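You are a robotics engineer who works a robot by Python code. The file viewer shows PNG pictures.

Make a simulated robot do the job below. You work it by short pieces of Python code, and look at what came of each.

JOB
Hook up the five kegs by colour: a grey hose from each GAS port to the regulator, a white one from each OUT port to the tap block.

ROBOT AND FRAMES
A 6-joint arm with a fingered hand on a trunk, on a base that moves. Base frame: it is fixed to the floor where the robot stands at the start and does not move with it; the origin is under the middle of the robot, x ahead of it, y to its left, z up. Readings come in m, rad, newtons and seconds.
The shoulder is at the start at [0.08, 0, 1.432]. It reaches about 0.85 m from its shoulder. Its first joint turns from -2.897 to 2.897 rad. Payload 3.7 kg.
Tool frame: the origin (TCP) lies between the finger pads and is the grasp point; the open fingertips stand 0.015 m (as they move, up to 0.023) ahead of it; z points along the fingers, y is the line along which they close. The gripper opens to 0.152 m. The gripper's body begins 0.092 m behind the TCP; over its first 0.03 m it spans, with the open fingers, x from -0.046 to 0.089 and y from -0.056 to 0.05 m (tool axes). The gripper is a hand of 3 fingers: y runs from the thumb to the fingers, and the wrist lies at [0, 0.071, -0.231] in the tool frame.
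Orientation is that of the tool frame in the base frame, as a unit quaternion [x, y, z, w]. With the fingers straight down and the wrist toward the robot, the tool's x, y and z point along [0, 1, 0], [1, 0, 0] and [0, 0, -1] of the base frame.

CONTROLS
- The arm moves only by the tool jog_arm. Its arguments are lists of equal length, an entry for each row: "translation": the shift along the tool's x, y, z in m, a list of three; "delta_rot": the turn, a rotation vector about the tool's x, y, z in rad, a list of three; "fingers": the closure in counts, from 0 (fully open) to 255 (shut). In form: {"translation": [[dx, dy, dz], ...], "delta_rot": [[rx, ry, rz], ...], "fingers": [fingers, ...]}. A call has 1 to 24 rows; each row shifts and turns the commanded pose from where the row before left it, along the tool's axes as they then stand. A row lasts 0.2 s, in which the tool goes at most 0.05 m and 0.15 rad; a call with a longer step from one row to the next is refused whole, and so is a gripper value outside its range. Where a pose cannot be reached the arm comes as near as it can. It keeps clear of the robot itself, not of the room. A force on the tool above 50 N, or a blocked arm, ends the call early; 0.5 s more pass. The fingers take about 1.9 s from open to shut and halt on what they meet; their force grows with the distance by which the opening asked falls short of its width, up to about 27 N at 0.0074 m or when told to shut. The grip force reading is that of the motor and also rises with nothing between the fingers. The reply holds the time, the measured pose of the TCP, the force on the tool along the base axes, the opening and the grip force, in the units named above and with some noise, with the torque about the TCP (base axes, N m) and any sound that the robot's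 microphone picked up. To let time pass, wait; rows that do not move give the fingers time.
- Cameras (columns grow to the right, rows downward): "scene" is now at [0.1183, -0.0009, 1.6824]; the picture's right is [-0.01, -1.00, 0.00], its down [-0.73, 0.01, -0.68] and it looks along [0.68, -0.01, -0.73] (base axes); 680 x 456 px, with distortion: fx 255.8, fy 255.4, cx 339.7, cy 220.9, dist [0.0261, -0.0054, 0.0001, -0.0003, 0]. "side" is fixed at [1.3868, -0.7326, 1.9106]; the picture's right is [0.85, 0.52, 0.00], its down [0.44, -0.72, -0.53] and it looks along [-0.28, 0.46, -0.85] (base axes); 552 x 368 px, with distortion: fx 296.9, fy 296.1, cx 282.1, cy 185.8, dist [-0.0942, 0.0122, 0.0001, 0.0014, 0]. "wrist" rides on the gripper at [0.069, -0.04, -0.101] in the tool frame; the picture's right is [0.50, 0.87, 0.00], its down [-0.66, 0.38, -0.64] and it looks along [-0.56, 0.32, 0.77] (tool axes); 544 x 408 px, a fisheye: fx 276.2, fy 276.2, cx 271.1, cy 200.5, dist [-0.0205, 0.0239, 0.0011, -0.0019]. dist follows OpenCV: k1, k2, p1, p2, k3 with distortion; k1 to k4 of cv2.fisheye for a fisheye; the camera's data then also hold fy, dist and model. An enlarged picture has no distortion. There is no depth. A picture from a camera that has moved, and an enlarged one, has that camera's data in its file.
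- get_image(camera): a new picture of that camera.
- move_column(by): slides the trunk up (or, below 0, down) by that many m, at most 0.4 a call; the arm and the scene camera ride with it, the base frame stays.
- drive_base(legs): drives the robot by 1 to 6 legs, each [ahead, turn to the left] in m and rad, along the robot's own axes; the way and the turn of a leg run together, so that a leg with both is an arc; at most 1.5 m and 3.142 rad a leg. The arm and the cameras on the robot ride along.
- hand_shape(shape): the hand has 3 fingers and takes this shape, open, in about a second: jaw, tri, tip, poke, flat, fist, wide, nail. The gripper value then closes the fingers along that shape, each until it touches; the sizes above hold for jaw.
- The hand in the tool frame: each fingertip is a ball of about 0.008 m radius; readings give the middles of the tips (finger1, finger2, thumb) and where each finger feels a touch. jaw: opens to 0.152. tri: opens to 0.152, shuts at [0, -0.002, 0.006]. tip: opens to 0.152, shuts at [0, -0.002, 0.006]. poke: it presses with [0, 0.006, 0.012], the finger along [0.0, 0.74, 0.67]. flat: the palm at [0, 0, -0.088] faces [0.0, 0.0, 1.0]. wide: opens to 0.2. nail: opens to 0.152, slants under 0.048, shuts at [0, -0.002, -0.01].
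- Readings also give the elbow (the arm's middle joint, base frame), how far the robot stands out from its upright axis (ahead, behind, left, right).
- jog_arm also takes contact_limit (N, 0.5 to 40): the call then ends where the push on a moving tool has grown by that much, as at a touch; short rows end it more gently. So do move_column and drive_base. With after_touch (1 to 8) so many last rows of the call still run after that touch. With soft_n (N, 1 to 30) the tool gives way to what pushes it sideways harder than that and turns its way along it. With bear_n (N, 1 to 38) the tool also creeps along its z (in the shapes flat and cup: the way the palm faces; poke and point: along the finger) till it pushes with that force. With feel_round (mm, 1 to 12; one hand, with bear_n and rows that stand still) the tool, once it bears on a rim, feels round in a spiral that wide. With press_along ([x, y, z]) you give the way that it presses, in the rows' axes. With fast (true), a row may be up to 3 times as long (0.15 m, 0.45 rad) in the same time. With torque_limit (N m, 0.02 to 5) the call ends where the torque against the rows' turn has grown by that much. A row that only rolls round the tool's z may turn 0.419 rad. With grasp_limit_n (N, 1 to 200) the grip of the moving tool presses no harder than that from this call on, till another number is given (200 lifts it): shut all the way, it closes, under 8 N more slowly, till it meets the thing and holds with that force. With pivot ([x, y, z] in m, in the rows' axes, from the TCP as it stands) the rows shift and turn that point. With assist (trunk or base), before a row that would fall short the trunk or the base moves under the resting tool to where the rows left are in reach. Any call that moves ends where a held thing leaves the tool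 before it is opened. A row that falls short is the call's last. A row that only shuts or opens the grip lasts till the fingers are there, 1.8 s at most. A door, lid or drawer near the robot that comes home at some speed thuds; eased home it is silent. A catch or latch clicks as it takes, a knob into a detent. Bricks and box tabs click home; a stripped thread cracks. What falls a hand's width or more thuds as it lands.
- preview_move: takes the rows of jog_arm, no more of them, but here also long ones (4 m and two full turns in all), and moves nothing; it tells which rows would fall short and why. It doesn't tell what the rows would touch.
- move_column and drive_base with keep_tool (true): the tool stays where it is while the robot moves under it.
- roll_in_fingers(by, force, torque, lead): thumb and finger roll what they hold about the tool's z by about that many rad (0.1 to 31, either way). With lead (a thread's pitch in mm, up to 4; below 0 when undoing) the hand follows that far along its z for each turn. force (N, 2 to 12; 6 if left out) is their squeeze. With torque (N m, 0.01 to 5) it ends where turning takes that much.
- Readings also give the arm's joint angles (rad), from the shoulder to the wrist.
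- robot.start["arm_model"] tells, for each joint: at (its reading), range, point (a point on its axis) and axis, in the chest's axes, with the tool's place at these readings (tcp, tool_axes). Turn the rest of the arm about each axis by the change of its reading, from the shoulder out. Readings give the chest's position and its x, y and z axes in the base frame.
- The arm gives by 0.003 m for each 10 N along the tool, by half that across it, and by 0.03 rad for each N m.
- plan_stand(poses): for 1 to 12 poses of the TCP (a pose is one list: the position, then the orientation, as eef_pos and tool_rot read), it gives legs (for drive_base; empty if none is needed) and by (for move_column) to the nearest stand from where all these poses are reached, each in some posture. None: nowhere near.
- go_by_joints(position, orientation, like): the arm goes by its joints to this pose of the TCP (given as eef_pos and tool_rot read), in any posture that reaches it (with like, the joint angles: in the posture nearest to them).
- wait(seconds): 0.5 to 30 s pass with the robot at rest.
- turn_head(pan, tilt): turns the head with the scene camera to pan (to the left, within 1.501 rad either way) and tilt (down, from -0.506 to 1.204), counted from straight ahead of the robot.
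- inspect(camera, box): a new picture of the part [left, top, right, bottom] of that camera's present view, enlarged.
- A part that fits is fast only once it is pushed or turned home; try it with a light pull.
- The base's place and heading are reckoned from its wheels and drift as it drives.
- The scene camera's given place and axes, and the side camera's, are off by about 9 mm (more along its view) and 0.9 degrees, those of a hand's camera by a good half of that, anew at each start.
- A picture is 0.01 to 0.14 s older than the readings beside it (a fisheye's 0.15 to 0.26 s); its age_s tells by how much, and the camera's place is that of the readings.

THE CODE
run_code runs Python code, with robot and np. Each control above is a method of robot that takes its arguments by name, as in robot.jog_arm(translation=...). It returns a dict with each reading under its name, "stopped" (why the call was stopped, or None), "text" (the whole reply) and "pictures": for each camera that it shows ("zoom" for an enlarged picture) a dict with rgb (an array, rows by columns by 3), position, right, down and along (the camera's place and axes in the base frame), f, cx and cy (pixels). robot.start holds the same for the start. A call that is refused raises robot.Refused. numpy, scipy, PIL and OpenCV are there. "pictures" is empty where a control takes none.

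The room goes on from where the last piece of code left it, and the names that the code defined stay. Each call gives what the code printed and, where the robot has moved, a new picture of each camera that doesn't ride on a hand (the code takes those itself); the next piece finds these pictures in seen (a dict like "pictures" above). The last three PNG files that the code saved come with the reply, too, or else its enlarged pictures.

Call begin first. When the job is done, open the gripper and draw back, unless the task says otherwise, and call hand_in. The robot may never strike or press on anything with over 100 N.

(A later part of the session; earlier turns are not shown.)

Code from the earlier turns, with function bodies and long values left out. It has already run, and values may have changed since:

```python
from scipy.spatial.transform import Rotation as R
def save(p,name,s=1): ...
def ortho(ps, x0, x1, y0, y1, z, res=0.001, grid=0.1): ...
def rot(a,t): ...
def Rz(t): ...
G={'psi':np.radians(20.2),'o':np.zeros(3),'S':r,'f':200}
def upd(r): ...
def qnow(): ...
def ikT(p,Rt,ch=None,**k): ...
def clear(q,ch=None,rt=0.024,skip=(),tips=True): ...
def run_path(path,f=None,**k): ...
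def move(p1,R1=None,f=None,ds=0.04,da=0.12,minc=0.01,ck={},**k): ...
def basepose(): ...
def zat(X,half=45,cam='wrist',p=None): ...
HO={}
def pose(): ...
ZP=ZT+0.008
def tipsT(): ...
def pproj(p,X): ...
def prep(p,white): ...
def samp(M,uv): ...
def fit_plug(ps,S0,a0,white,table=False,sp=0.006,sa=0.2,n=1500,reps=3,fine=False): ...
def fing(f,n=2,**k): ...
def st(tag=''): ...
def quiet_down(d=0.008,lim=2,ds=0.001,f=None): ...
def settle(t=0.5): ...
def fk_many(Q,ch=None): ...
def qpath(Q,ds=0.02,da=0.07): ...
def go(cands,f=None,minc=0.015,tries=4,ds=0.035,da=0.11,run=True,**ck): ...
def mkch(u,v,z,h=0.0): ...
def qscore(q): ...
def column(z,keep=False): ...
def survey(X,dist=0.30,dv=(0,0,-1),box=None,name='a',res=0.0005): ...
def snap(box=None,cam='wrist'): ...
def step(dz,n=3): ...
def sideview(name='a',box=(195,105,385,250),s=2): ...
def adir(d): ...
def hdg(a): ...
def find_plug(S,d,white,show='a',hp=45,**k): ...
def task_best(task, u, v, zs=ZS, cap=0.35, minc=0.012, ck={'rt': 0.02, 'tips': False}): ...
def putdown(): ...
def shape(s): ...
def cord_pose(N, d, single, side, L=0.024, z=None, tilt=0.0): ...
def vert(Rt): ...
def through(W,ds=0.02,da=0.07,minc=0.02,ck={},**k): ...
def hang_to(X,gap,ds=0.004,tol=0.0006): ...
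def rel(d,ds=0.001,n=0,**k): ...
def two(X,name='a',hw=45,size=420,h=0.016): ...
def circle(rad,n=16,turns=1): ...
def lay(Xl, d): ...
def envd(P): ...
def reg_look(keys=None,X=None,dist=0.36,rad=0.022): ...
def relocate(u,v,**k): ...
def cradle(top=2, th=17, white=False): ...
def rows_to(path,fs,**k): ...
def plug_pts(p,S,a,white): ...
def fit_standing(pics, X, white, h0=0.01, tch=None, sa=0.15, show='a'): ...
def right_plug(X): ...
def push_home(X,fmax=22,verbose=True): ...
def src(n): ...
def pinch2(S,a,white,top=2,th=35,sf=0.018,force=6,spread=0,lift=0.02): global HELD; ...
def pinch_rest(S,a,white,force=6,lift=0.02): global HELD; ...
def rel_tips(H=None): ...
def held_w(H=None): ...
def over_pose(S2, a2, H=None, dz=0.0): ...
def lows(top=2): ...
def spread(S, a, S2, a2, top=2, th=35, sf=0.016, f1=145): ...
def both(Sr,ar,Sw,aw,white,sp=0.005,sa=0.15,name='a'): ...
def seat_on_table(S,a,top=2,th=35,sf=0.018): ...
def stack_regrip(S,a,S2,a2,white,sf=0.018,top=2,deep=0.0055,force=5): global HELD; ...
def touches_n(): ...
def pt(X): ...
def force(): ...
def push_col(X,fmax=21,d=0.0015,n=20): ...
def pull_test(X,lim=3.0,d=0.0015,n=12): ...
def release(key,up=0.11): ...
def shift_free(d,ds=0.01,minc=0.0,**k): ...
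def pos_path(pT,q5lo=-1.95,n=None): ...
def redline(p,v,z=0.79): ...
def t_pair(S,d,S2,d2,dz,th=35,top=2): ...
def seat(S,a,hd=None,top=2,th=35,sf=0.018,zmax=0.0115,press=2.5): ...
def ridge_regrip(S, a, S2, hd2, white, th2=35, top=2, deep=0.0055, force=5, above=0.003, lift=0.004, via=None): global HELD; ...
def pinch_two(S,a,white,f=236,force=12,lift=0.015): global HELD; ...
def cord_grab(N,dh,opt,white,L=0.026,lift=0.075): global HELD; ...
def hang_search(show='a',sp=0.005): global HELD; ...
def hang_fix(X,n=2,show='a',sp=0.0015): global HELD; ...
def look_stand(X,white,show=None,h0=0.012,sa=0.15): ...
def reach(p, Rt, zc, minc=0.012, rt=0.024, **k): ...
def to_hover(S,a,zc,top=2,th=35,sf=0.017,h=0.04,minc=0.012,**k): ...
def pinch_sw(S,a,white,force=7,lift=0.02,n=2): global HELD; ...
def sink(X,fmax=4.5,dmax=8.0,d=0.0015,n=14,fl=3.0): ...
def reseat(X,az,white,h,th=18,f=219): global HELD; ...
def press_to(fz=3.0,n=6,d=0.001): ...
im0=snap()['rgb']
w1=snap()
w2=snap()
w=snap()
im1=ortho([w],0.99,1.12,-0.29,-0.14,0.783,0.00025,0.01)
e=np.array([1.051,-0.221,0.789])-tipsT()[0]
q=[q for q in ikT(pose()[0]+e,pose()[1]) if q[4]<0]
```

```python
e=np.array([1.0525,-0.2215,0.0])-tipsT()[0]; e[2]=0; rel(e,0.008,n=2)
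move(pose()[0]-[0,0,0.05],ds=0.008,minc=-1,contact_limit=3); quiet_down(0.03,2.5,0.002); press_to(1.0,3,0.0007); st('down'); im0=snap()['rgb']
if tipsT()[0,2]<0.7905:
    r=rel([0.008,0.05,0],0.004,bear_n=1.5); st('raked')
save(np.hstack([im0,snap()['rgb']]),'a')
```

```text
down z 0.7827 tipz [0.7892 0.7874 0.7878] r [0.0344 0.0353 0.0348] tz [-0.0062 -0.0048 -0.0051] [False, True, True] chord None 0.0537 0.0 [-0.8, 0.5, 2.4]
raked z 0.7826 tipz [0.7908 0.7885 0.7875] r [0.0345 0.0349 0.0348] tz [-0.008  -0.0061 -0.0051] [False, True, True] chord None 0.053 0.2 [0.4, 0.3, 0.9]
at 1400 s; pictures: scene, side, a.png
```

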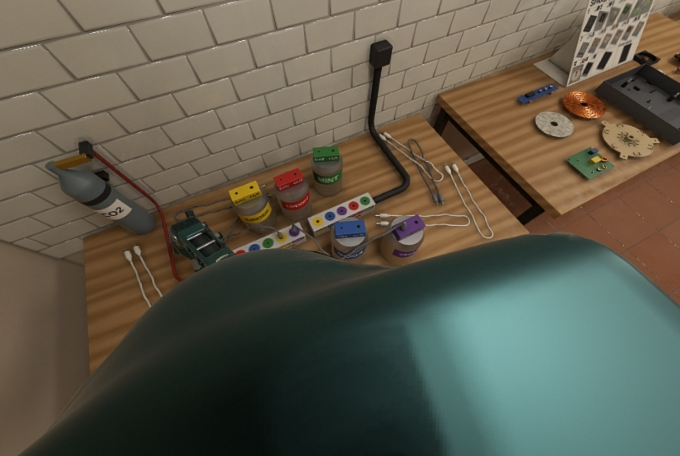

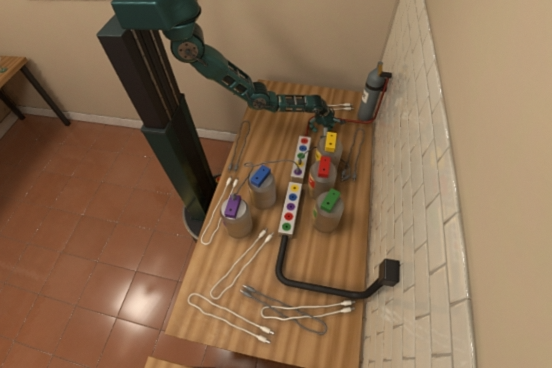

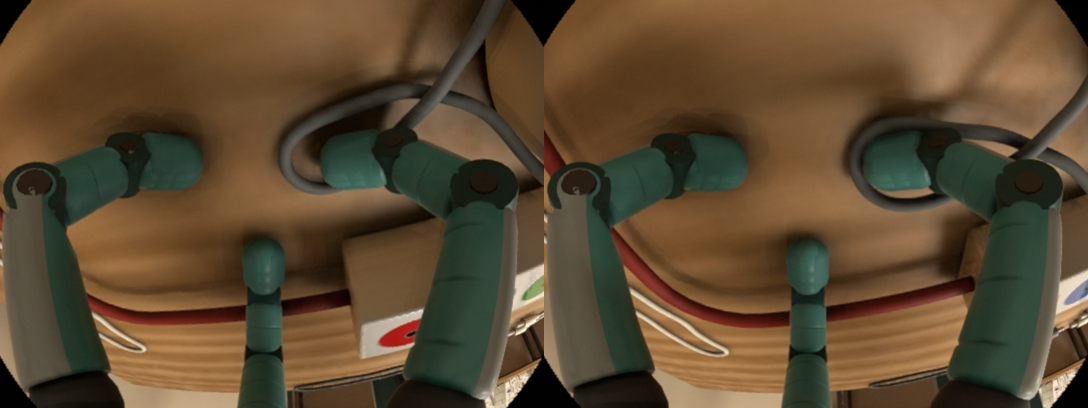

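```python
p0,R0=pose(); ax=np.cross([0,0,-1.],(tipsT()[0]-p0)*[1,1,0]); ax/=np.linalg.norm(ax); R1=rot(ax,-np.radians(3.0))@R0
T1=p0+R1@np.array(G['S']['fingertips'][0]); print('tip1 dz',(T1-tipsT()[0])[2])
if (T1-tipsT()[0])[2]>0: R1=rot(ax,np.radians(3.0))@R0
move(p0,R1,minc=-1); press_to(2.5,4,0.0007); st('tilted')
p0,R0=pose(); fs=[172,179,186,193,200,208,216,226,240,255,255,255]; dz=[0.0012,0.0022,0.003,0.0036,0.004,0.004,0.004,0.004,0.004,0.004,0.004,0.004]
rows_to([(p0-[0,0,d],R0) for d in dz],fs,grasp_limit_n=10); fing(255,4); st('shut'); im1=snap()['rgb']
rel([0,0.0,0.03],0.005,contact_limit=3); settle(); st('up')
save(np.hstack([im1,snap()['rgb']]),'a')
```

```text
tip1 dz -0.0018162712668893244
tilted z 0.7831 tipz [0.7871 0.7893 0.7889] r [0.0349 0.0346 0.0348] tz [-0.0053 -0.0056 -0.0051] [True, False, False] chord None 0.0531 0.0 [0.3, -0.5, 3.5]
shut z 0.7793 tipz [0.7888 0.791  0.7888] r [0.0134 0.0093 0.0042] tz [-0.01   -0.0115 -0.0094] [True, False, False] chord None 0.0 9.7 [0.6, -0.7, 2.2]
up z 0.8086 tipz [0.8181 0.8203 0.8181] r [0.0134 0.0093 0.0042] tz [-0.01   -0.0115 -0.0094] [False, False, False] chord None 0.0 10.0 [-1.1, 0.8, -0.4]
at 1409 s; pictures: scene, side, a.png
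```

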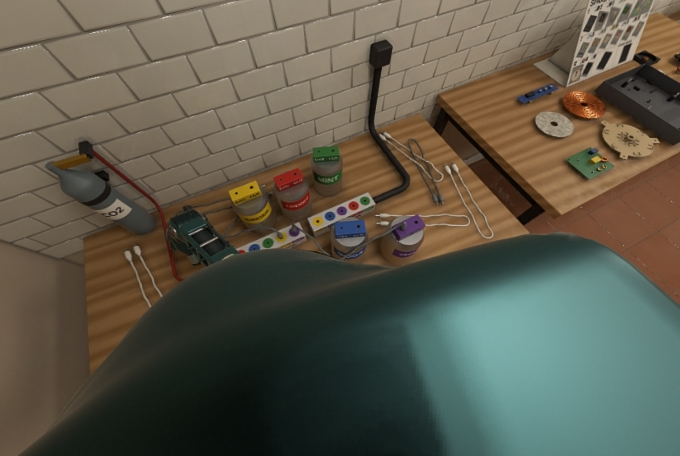

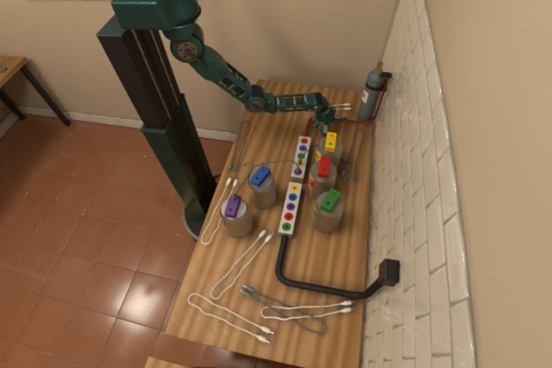

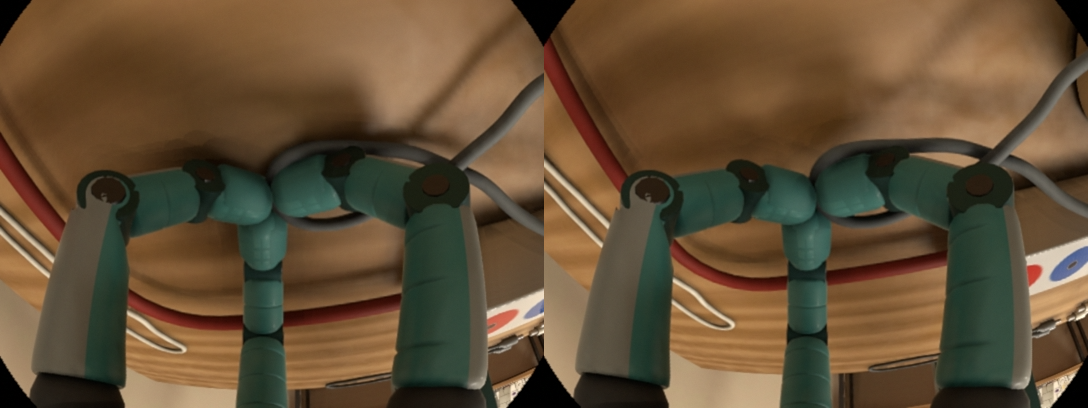

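```python
r=upd(robot.move_column(by=0.10,contact_limit=3)); print(r['stopped']); st('up')
r=shift_free([-0.05,-0.03,0.10],contact_limit=3); st('up2'); print(pose()[0])
im0=snap()['rgb']
r=shift_free([-0.06,-0.05,0.07],contact_limit=3); st('up3'); print(pose()[0]); settle(1.0)
save(np.hstack([im0,snap()['rgb']]),'a'); sideview('b',box=(250,90,390,200),s=1.6)
```

```text
None
up z 0.9085 tipz [0.9179 0.9201 0.918 ] r [0.0134 0.0093 0.0042] tz [-0.01   -0.0115 -0.0094] [False, False, False] chord None 0.0 10.3 [0.6, -0.7, -0.1]
free shift (0.085, 'kegY', 'f1k1', 8) [-0.31  0.3   1.67  0.35 -1.29  2.75]
up2 z 1.0091 tipz [1.018  1.0207 1.0188] r [0.0134 0.0093 0.0042] tz [-0.01   -0.0115 -0.0094] [False, False, False] chord None 0.0 9.6 [0.6, 1.3, 0.5]
[ 1.00376277 -0.16633103  1.00913619]
free shift (0.1241, 'kegY', 'f1m', 0) [-0.2   0.18  2.13  0.44 -1.61  2.79]
up3 z 1.0797 tipz [1.0879 1.0912 1.0894] r [0.0134 0.0093 0.0042] tz [-0.01   -0.0115 -0.0094] [False, False, False] chord None 0.0 10.3 [0.1, 0.0, -0.4]
[ 0.94409477 -0.21592358  1.07968518]
at 1426 s; pictures: scene, side, a.png, b.png
```

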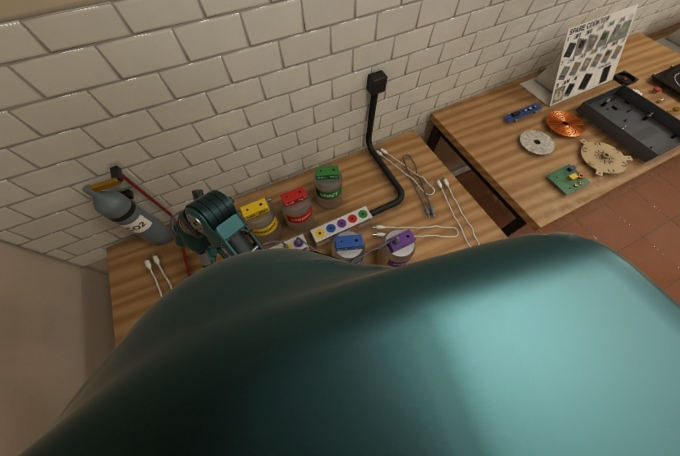

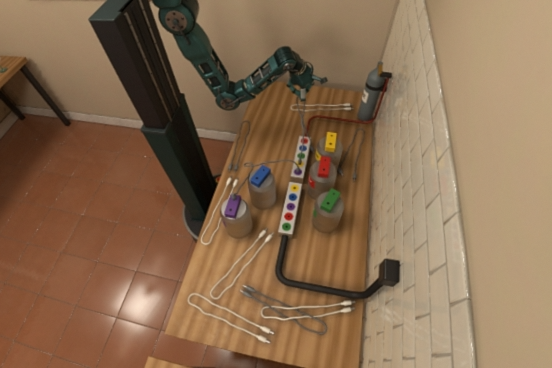

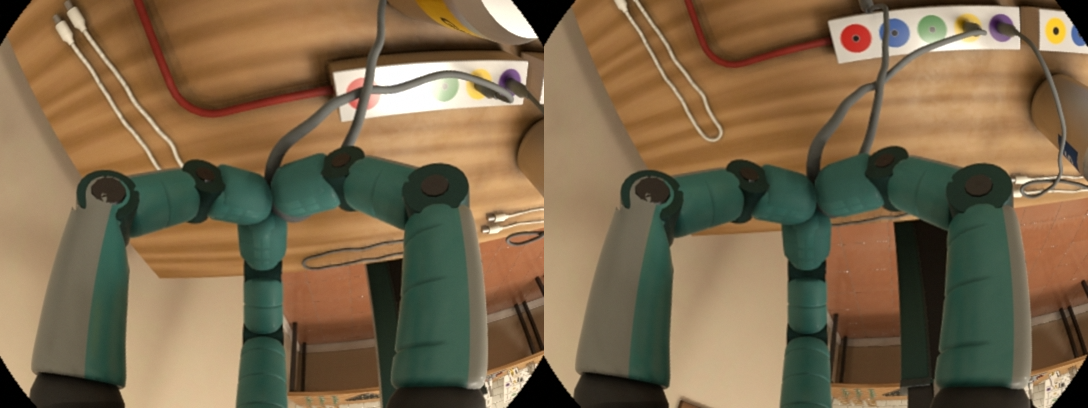

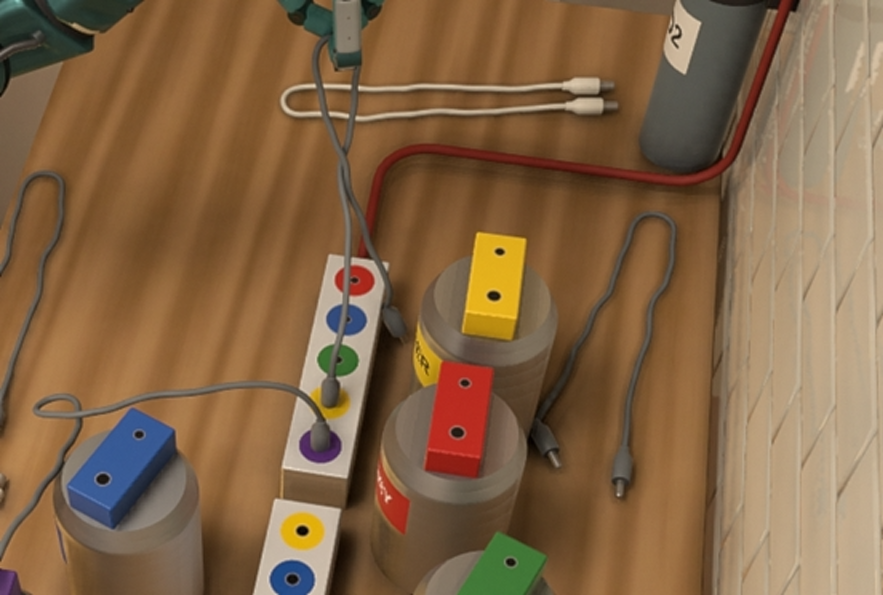

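```python
def to_xyz(P,**k):
    r=shift_free(np.array(P)-pose()[0],**k); print(pose()[0].round(3),G['S']['wrist_force'],r['stopped']); return r
to_xyz((0.91,-0.235,1.115),contact_limit=3); ims=[snap((250,90,390,200),'side')['rgb']]
to_xyz((0.84,-0.255,1.09),contact_limit=3); settle(1.0); ims.append(snap((250,90,390,200),'side')['rgb'])
save(np.hstack(ims),'a',1.1); print(qnow().round(2))
```

```text
free shift (0.1524, 'self', 'elbow', 35) [-0.14  0.16  2.34  0.52 -1.77  2.84]
STOPPED stopped in row 6: the force on the tool changed by as much as was asked; the commanded pose now lies on the row's line, as far along as the tool got
[ 0.913 -0.235  1.113] [1.3, -0.7, -3.1] stopped in row 6: the force on the tool changed by as much as was asked; the commanded pose now lies on the row's line, as far along as the tool got
free shift (0.0638, 'self', 'elbow', 53) [-0.07 -0.11  2.51  0.58 -1.71  2.77]
[ 0.84  -0.254  1.092] [1.3, -0.3, 0.6] None
[-0.07 -0.1   2.52  0.58 -1.7   2.77]
at 1434 s; pictures: scene, side, a.png
```

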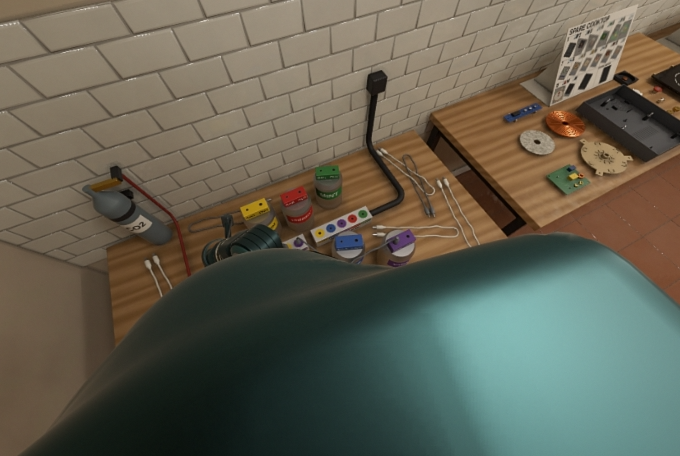

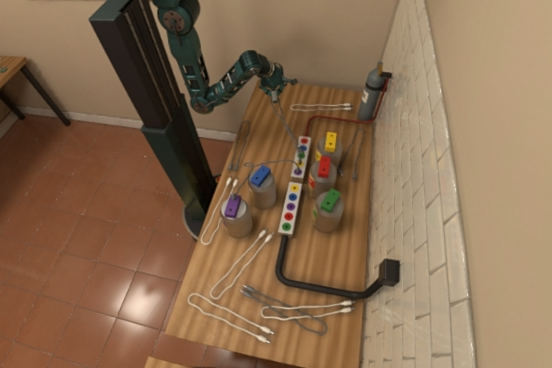

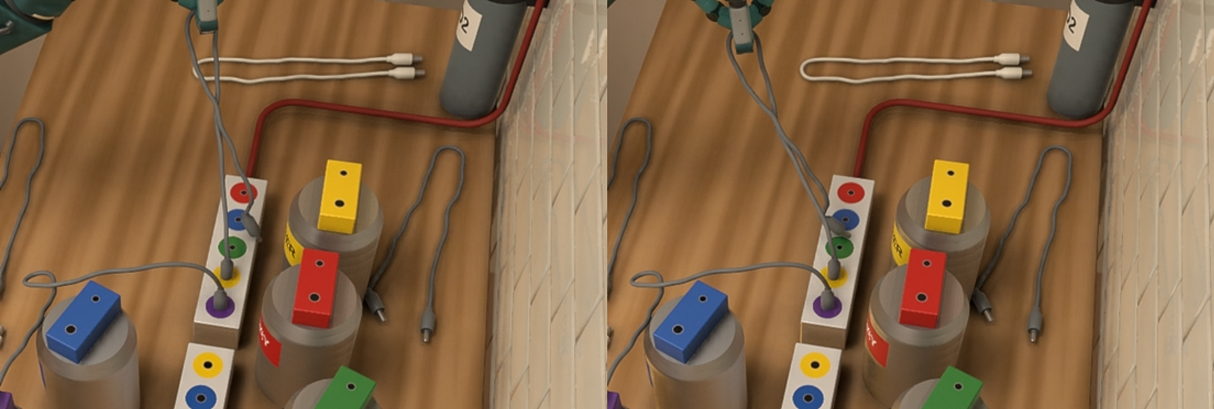

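```python
Q=pos_path(np.array([0.80,-0.27,0.98])); print(Q[::20].round(2))
to_xyz((0.815,-0.265,1.02),contact_limit=3); to_xyz((0.745,-0.295,0.93),contact_limit=3); print(qnow().round(2),pose()[1][:,2].round(2))
ims=[snap((220,110,360,220),'side')['rgb']]
r=upd(robot.move_column(by=float(0.812-pose()[0][2]),contact_limit=3)); print(r['stopped']); st('low'); ims.append(snap((220,110,360,220),'side')['rgb'])
save(np.hstack(ims),'a',1.1)
```

```text
[[-0.07 -0.1   2.52  0.58 -1.7   2.77]
 [-0.05 -0.17  2.49  0.6  -1.63  2.71]
 [-0.03 -0.23  2.45  0.62 -1.55  2.64]
 [-0.   -0.29  2.41  0.64 -1.48  2.57]
 [ 0.02 -0.34  2.37  0.67 -1.41  2.49]
 [ 0.05 -0.38  2.32  0.7  -1.36  2.41]
 [ 0.07 -0.42  2.26  0.74 -1.3   2.33]]
free shift (-0.0124, 'self', 'elbow', 51) [ 0.02 -0.33  2.37  0.67 -1.43  2.5 ]
Traceback (most recent call last):
  File "code185", line 2, in <module>
    to_xyz((0.815,-0.265,1.02),contact_limit=3); to_xyz((0.745,-0.295,0.93),contact_limit=3); print(qnow().round(2),pose()[1][:,2].round(2))
    ~~~~~~^^^^^^^^^^^^^^^^^^^^^^^^^^^^^^^^^^^^^
  File "code184", line 2, in to_xyz
    r=shift_free(np.array(P)-pose()[0],**k); print(pose()[0].round(3),G['S']['wrist_force'],r['stopped']); return r
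  File "code135", line 12, in shift_free
    if c[0]<minc: raise Exception('shift bad')
                  ^^^^^^^^^^^^^^^^^^^^^^^^^^^^
Exception: shift bad
at 1434 s; pictures: none, as the robot has not moved
```

```python
p0,R0=pose(); print(R0[:,2].round(2)); best=[]
for P in ([0.735,-0.27,0.88],):
    for yaw in range(-60,61,15):
        for tilt in (0,-12,-24):
            M=R.align_vectors([[np.sin(np.radians(tilt)),0,-np.cos(np.radians(tilt))]],[R0[:,2]])[0].as_matrix(); Rt=Rz(np.radians(yaw))@M@R0
            for q in ikT(np.array(P),Rt):
                if q[4]<-0.25: best.append((round(clear(q,rt=0.02)[0],3),round(qscore(q),2),yaw,tilt,q))
best=[x for x in best if x[0]>0.02 and x[1]>0.1]; best.sort(key=lambda x:abs(x[2])+abs(x[3])); print([(x[:4],x[4].round(2)) for x in best[:4]])
Q=go([best[0][4]],rt=0.02,minc=0.01,run=False,anchor=HO['regY']+[0,0,0.04],slack=0.28); P_=fk_many(Q)[0]; print(P_[::50].round(3),np.linalg.norm(P_-HO['regY']-[0,0,0.036],axis=1).max())
```

```text
[ 0.04  0.18 -0.98]
[((0.086, np.float64(0.38), 0, 0), array([-0.39, -0.54,  2.03,  0.33, -0.85,  2.62])), ((0.083, np.float64(0.44), 0, -12), array([-0.25, -0.41,  1.98,  0.42, -1.17,  2.57])), ((0.086, np.float64(0.55), 15, 0), array([-0.26, -0.51,  2.01,  0.55, -1.03,  2.19])), ((0.081, np.float64(0.42), 0, -24), array([-0.18, -0.27,  1.86,  0.48, -1.41,  2.58]))]
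[[ 0.841 -0.254  1.093]
 [ 0.842 -0.252  1.043]
 [ 0.836 -0.254  0.999]
 [ 0.826 -0.258  0.968]
 [ 0.815 -0.259  0.946]
 [ 0.802 -0.257  0.929]
 [ 0.784 -0.256  0.911]
 [ 0.761 -0.259  0.892]] 0.2907743661610625
at 1434 s; pictures: none, as the robot has not moved
```

```python
r=run_path(qpath(Q,0.01,0.05),contact_limit=3); print(pose()[0].round(3)); ims=[snap((220,110,360,220),'side')['rgb']]
r=upd(robot.move_column(by=float(0.80-pose()[0][2]),contact_limit=3)); print(r['stopped']); st('low')
fing(150); upd(robot.move_column(by=0.09,contact_limit=3)); settle(); ims.append(snap((220,110,360,220),'side')['rgb'])
save(np.hstack(ims),'a',1.1)
```

```text
[ 0.764 -0.258  0.894]
None
low z 0.8226 tipz [0.8325 0.8334 0.8316] r [0.0134 0.0094 0.0042] tz [-0.01   -0.0098 -0.0094] [False, False, False] chord None 0.0 9.5 [0.9, -0.5, -0.6]
at 1456 s; pictures: scene, side, a.png
```

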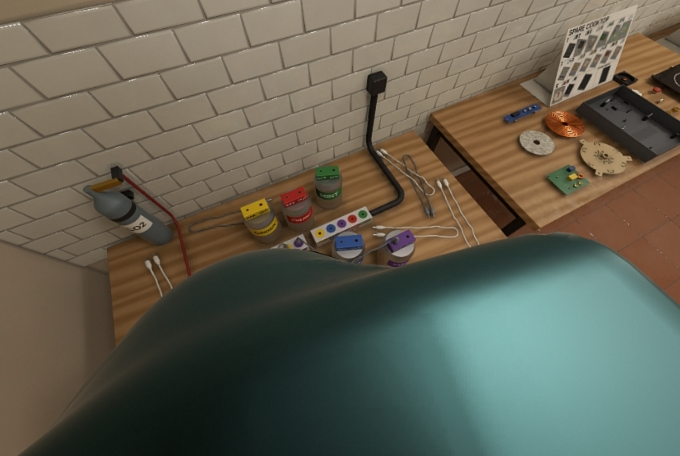

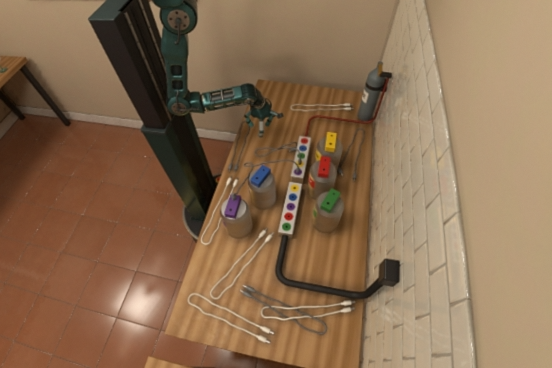

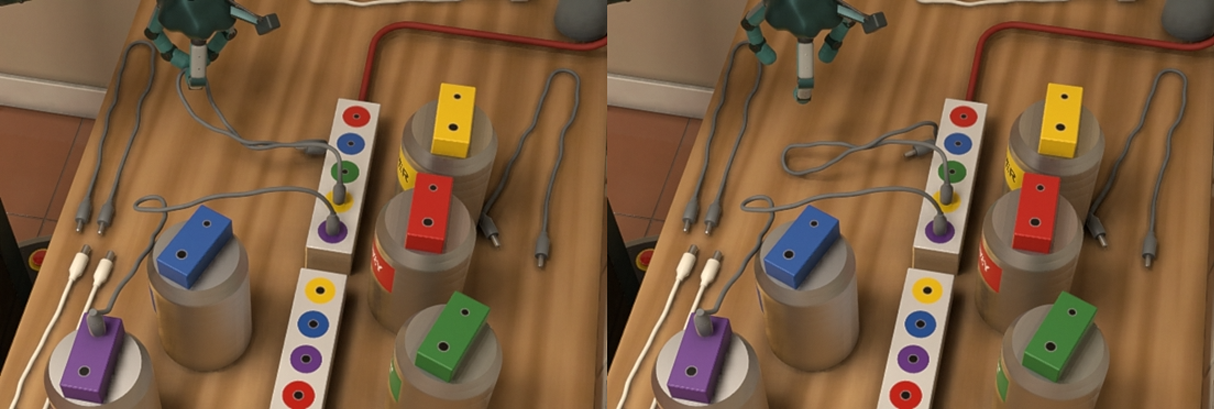

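```python
column(1.48)
w1=survey((0.88,-0.30),dist=0.30,dv=(0.3,0,-1),box=(0.72,1.0,-0.50,-0.14),res=0.0005); z1=zat(np.array([0.92,-0.29,0.80]),60)
w2=survey((0.90,-0.29),dist=0.27,dv=(0.2,-0.8,-1),box=(0.72,1.0,-0.50,-0.14),res=0.0005,name='c'); z2=zat(np.array([0.92,-0.29,0.80]),60)
save(np.hstack([z1['rgb'],z2['rgb']]),'b'); save(w2,'c',1.2); print(w1['position'],w2['position'])
```

```text
[ 0.85920717 -0.28045293  1.03413164] [ 0.8641007  -0.13198084  0.98981228]
at 1465 s; pictures: scene, side, a.png, b.png, c.png
```

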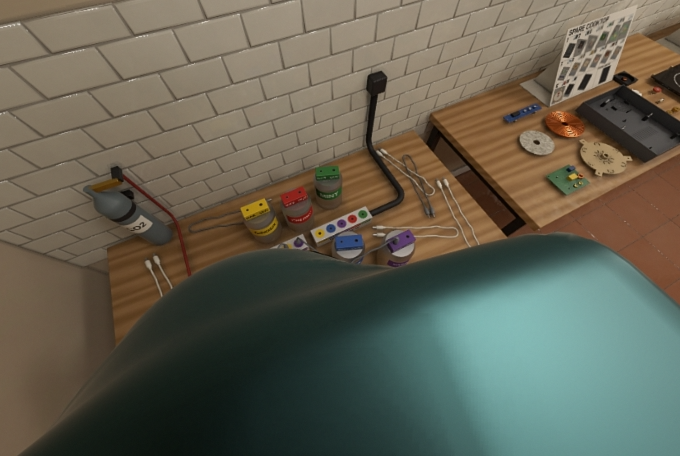

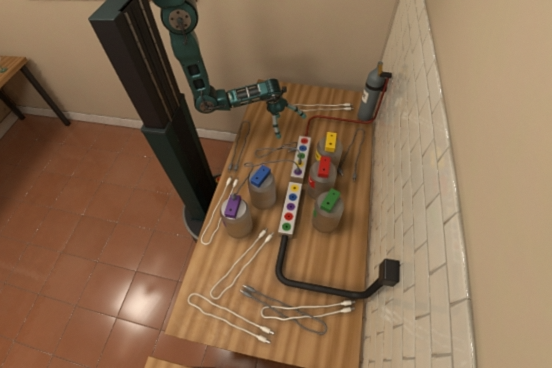

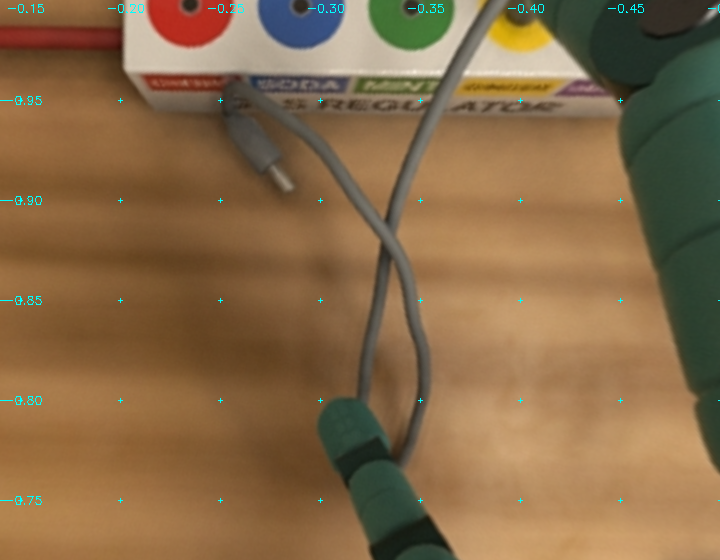

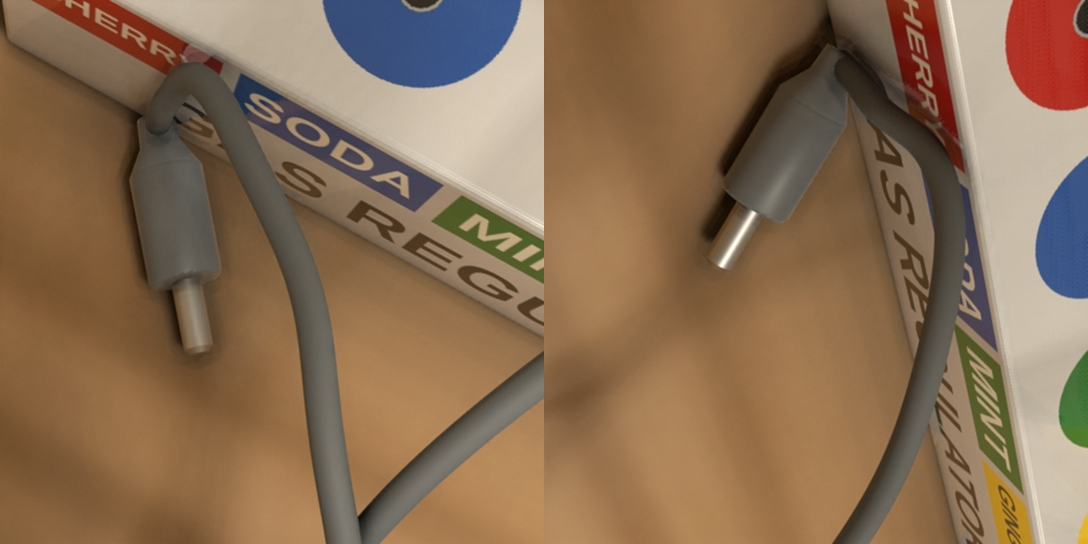

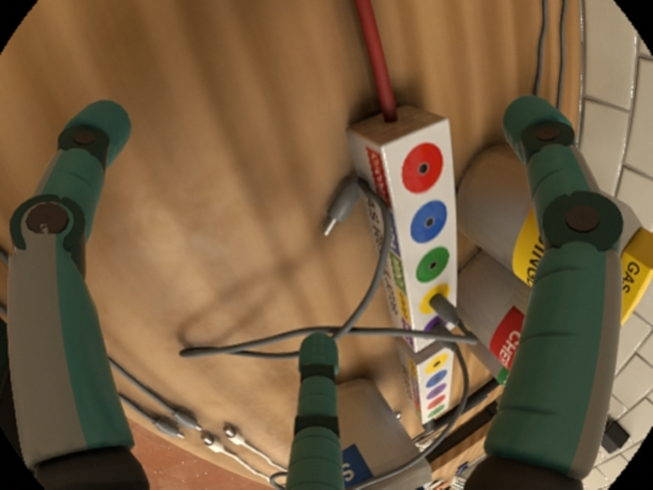

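```python
def ray_hits(wA,uv,wB,white,z0=ZP,zs=np.arange(0.783,0.95,0.0005)):
    c=wA['position']; P0=np.array([*uv,z0]); P=c+(P0-c)*((zs-c[2])/(z0-c[2]))[:,None]
    M=prep(wB,white); s=samp(M,pproj(wB,P))[...,0]; from scipy.ndimage import gaussian_filter1d as gf; s=gf(s,2)
    pk=[i for i in range(1,len(s)-1) if s[i]>s[i-1] and s[i]>=s[i+1] and s[i]>0.45]
    return [(P[i].round(4).tolist(),round(float(s[i]),2)) for i in pk]
for uv in [(0.945,-0.277),(0.928,-0.299),(0.905,-0.318)]: print(uv,ray_hits(z1,uv,z2,False))
Sw,aw,s_=fit_plug([z1,z2],[0.917,-0.275,ZP],adir(215),False,table=True); print(Sw,hdg(aw),s_)
```

```text
(0.945, -0.277) [([0.9239, -0.2779, 0.849], 0.98), ([0.9207, -0.278, 0.858], 0.61), ([0.9183, -0.2781, 0.865], 0.62), ([0.9162, -0.2782, 0.871], 0.64)]
(0.928, -0.299) [([0.9099, -0.2941, 0.853], 0.98)]
(0.905, -0.318) []
[ 0.91686867 -0.27645782  0.78753544] -140.95120899553982 0.616
at 1465 s; pictures: none, as the robot has not moved
```

```python
PC=np.array([0.916,-0.287,0.852]); b=basepose()
for sd in (-1,1):
  for s in (0,1,2):
    o=(s,sd); t=[(o,[cord_pose(PC,49,*o,L=0,z=0.833),cord_pose(PC,49,*o,L=0,z=0.88)])]
    r=task_best(t,b[0],b[1],minc=0.004,ck={'rt':0.03,'tips':False})
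    if r[3] is not None:
        print(o,r[0],r[2],clear(r[3][0],mkch(b[0],b[1],r[2]),rt=0.03,tips=False),r[3][0].round(2))
        for h in (50,75,100):
            r2=task_best([(h,[cord_pose((0.80,-0.02),h,*o,L=0,z=z) for z in (0.79,0.83)])],b[0],b[1],minc=0.004)
            if r2[3] is not None: print('      ',h,r2[0],r2[2],r2[3][0].round(2))
```

```text
(0, -1) 0.38 1.48 (0.0266, 'blocks', 'f1m') [-0.04  0.09  1.31  0.71 -1.29  1.63]
       50 0.35 1.48 [-0.94  0.25  0.91  0.54 -0.58  2.32]
       75 0.38 1.44 [-0.88  0.25  1.08  0.68 -1.    1.9 ]
       100 0.38 1.4 [-0.85  0.3   1.16  0.7  -1.39  1.61]
(2, -1) 0.38 1.48 (0.0267, 'blocks', 'tm') [-0.43  0.05  1.36 -0.69 -1.17 -1.8 ]
       50 0.27 1.4 [-1.19  0.43  0.95 -0.66 -1.62 -1.21]
       75 0.38 1.4 [-1.19  0.31  1.15 -0.7  -1.41 -1.59]
       100 0.38 1.44 [-1.16  0.25  1.08 -0.69 -1.01 -1.87]
(0, 1) 0.13 1.48 (0.0266, 'blocks', 'f2m') [-0.4   0.29  1.02 -0.57 -1.73 -0.95]
       75 0.05 1.4 [-1.12  0.61  0.62 -0.44 -1.78 -0.68]
       100 0.2 1.4 [-1.17  0.48  0.86 -0.62 -1.68 -1.06]
(2, 1) 0.05 1.48 (0.0266, 'blocks', 'f1m') [-0.08  0.34  0.96  0.49 -1.79  0.78]
       50 0.38 1.4 [-0.84  0.35  1.08  0.7  -1.49  1.45]
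       75 0.21 1.4 [-0.85  0.47  0.87  0.62 -1.68  1.08]
       100 0.06 1.4 [-0.9   0.61  0.62  0.45 -1.77  0.69]
at 1465 s; pictures: none, as the robot has not moved
```

```python
OPT=(0,-1); fing(180); p,Rt=cord_pose(PC,49,*OPT,L=0,z=0.90); reach(p,Rt,1.48,rt=0.03)
move(p-[0,0,0.067],Rt,ds=0.006,minc=0.0,ck={'rt':0.03,'tips':False},contact_limit=3); settle(); st('round'); im0=snap()['rgb']
fing(255,6,grasp_limit_n=8); st('shut')
r=rel([-0.02,0.01,0.04],0.006,contact_limit=3); settle(); save(np.hstack([im0,snap()['rgb']]),'a')
```

```text
posture [[-0.01, 0.05, 1.61, 0.68, -1.5, 1.81]]
round z 0.8333 tipz [0.8428 0.8439 0.8435] r [0.031  0.0301 0.0313] tz [-0.0095 -0.0106 -0.0101] [False, False, False] chord None 0.0441 0.1 [-0.5, -0.5, 0.4]
shut z 0.8333 tipz [0.8436 0.8439 0.8435] r [0.0093 0.0066 0.01  ] tz [-0.0103 -0.0106 -0.0102] [False, False, False] chord None 0.0013 8.3 [0.0, -0.2, 1.3]
at 1480 s; pictures: scene, side, a.png
```

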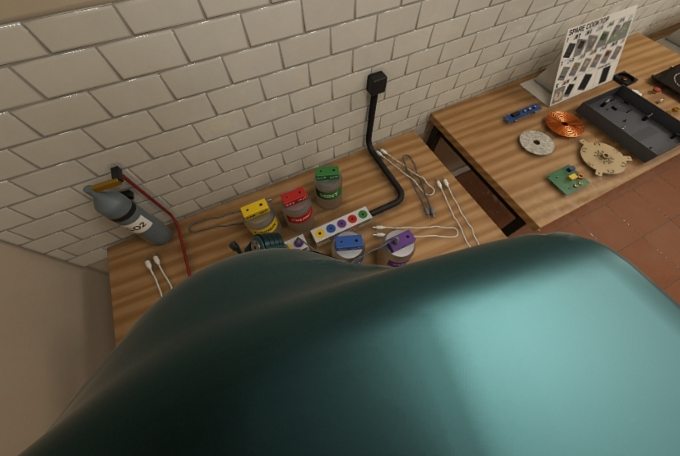

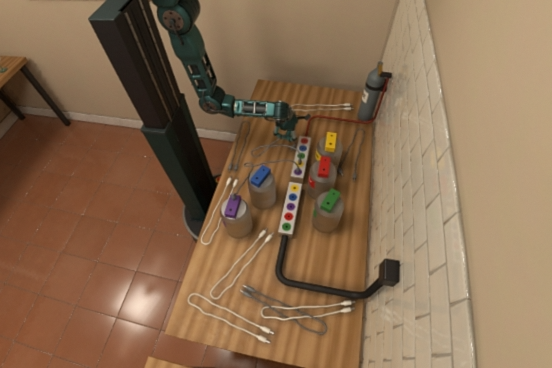

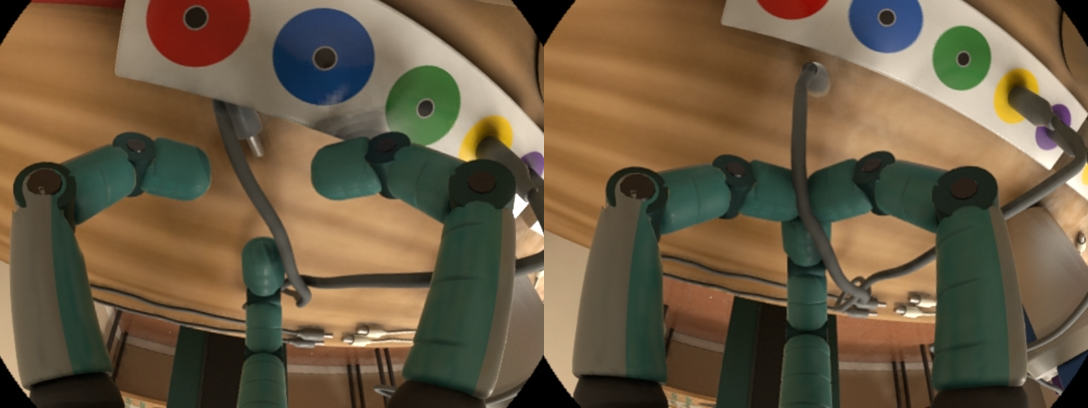

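```python
W=[cord_pose((0.86,-0.20),70,*OPT,L=0,z=0.96),cord_pose((0.81,-0.03),80,*OPT,L=0,z=0.93)]
through(W,ds=0.012,minc=0.02,contact_limit=3); settle(1.5); print(pose()[0].round(3),qnow().round(2))
sideview('a',box=(215,75,355,190),s=1.4); save(snap(),'b')
```

```text
[ 0.806 -0.03   0.93 ] [-0.8   0.2   1.54  0.62 -1.41  2.05]
at 1494 s; pictures: scene, side, a.png, b.png
```

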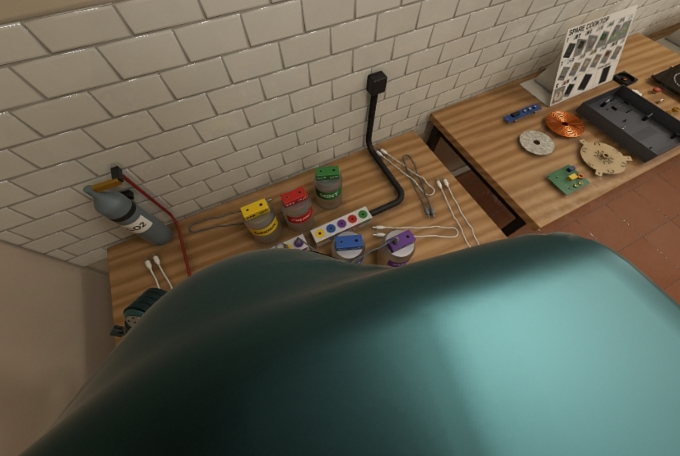

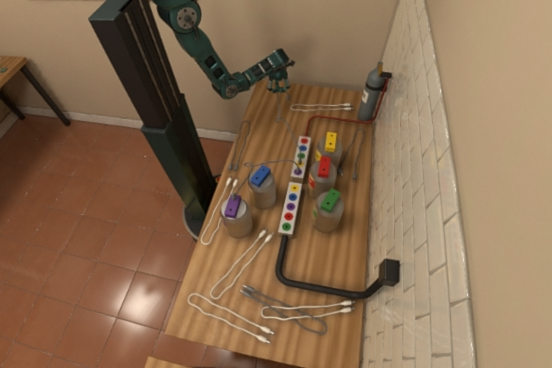

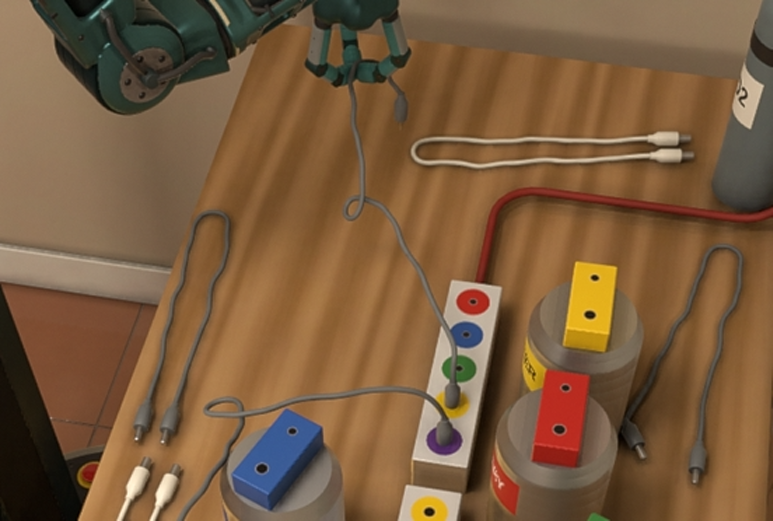

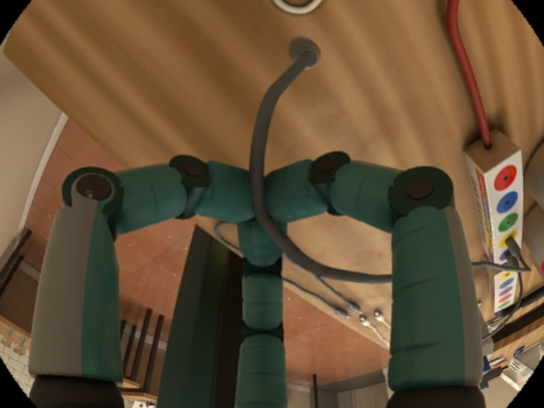

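```python
p0,R0=pose(); move(p0+[-0.02,-0.01,0],ds=0.01); upd(robot.move_column(by=-0.05)); settle(); p0,R0=pose()
upd(robot.move_column(by=-0.02)); p0,R0=pose()
through([(p0+[-0.006,-0.02,-0.02],R0),(p0+[-0.012,-0.04,-0.045],R0),(np.array([p0[0]-0.016,p0[1]-0.05,0.787]),R0)],ds=0.006,minc=-0.01,contact_limit=3); st('low')
fing(185); fing(150); upd(robot.move_column(by=0.07)); settle(); w=snap()
save(ortho([w],0.68,1.0,-0.30,0.10,ZP,0.0005,0.02),'a'); sideview('b',box=(215,75,355,190),s=1.4)
```

```text
low z 0.7873 tipz [0.7978 0.7984 0.7978] r [0.0098 0.0054 0.0094] tz [-0.0105 -0.0111 -0.0105] [False, False, False] chord None 0.0013 7.6 [0.2, 0.4, -0.4]
at 1507 s; pictures: scene, side, a.png, b.png
```

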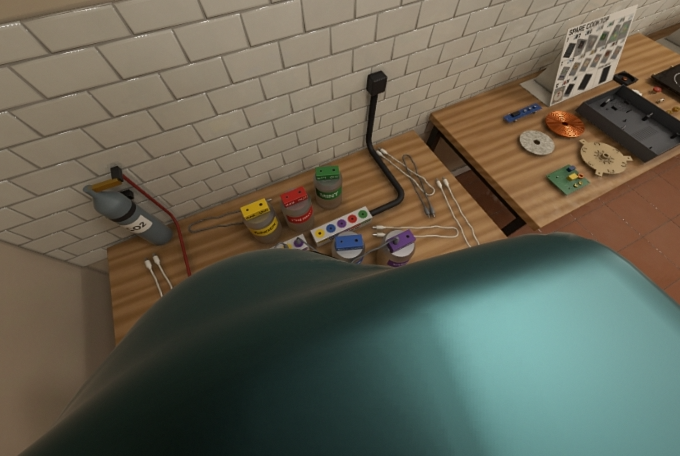

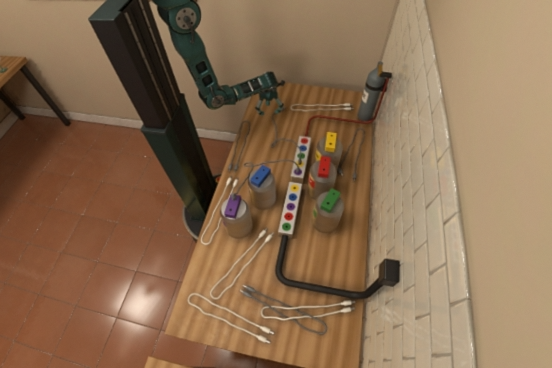

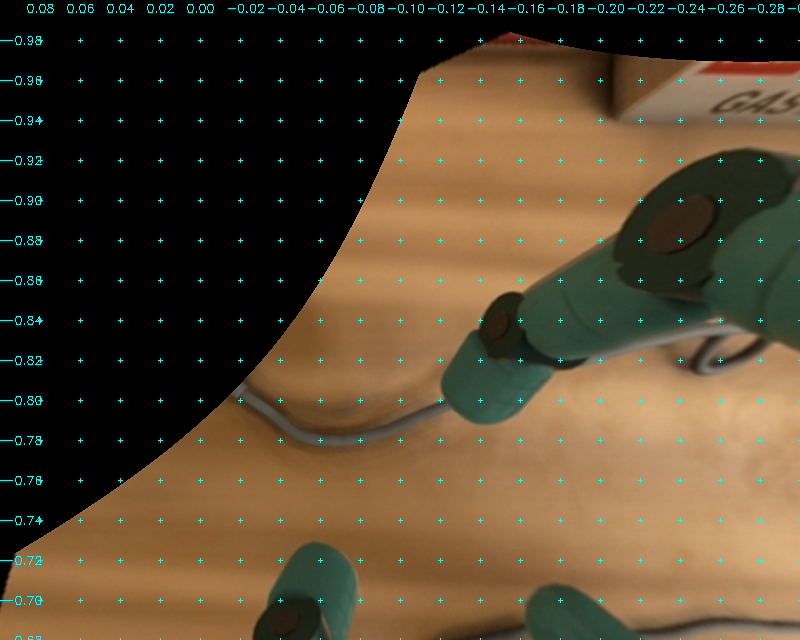

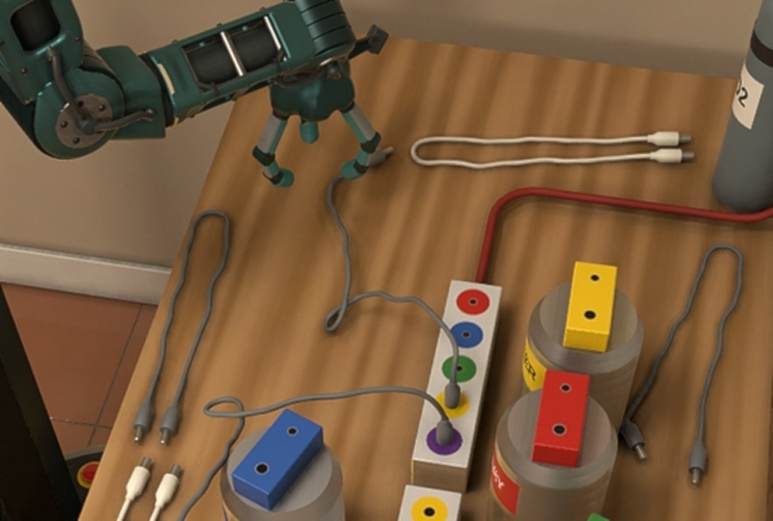

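```python
column(1.48); shape('tri'); w=survey((0.88,0.0),dist=0.26,box=(0.76,1.04,-0.12,0.12),res=0.0003)
Sw,aw=find_plug((0.83,0.02),50,False,show='b',hp=60,sp=0.008,sa=0.25); b=basepose()
for top in (2,0,1):
  for d2 in (0,15,25):
    r=task_best(t_pair(Sw,hdg(aw),(0.94,0.012),d2,0.0,top=top),b[0],b[1],minc=0.006)
    if r[3] is not None: print(top,d2,r[0],r[2],r[4],r[3][[0,3]].round(2).tolist())
```

```text
plug [0.8286 0.006  0.7895] 46.8 0.691
2 0 0.17 1.2 0.01 [[-1.21, -0.28, 2.03, -1.37, -0.4, -1.82], [-1.3, 0.28, 1.39, -1.63, -1.29, -1.65]]
2 15 0.22 1.32 0.01 [[-1.21, -0.21, 1.51, -2.3, -0.53, -0.81], [-1.22, 0.19, 1.06, -1.89, -1.03, -1.13]]
2 25 0.3 1.36 0.01 [[-1.21, -0.15, 1.28, -2.47, -0.65, -0.6], [-1.13, 0.16, 0.92, -2.17, -0.88, -0.82]]
0 0 0.38 1.32 0.01 [[-0.88, -0.14, 1.78, 0.62, -1.13, 0.69], [-1.09, 0.18, 1.41, -0.19, -0.82, 1.91]]
0 15 0.38 1.36 0.01 [[-0.88, -0.13, 1.62, 0.67, -1.01, 0.59], [-0.96, 0.11, 1.35, 0.22, -0.69, 1.34]]
0 25 0.38 1.4 0.01 [[-0.88, -0.09, 1.42, 0.75, -0.89, 0.46], [-0.86, 0.13, 1.16, 0.58, -0.64, 0.82]]
1 0 -0.13 1.32 -0.004 [[-1.32, -0.04, 1.68, -0.78, -1.5, -0.24], [-1.21, 0.62, 0.69, -0.67, -1.74, 0.49]]
1 15 0.01 1.36 -0.004 [[-1.32, -0.02, 1.51, -0.79, -1.39, -0.13], [-1.19, 0.44, 0.85, -0.76, -1.55, 0.3]]
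1 25 0.08 1.36 -0.004 [[-1.32, -0.02, 1.51, -0.79, -1.39, -0.13], [-1.15, 0.31, 1.07, -0.8, -1.46, 0.09]]
at 1511 s; pictures: scene, side, a.png, b.png
```

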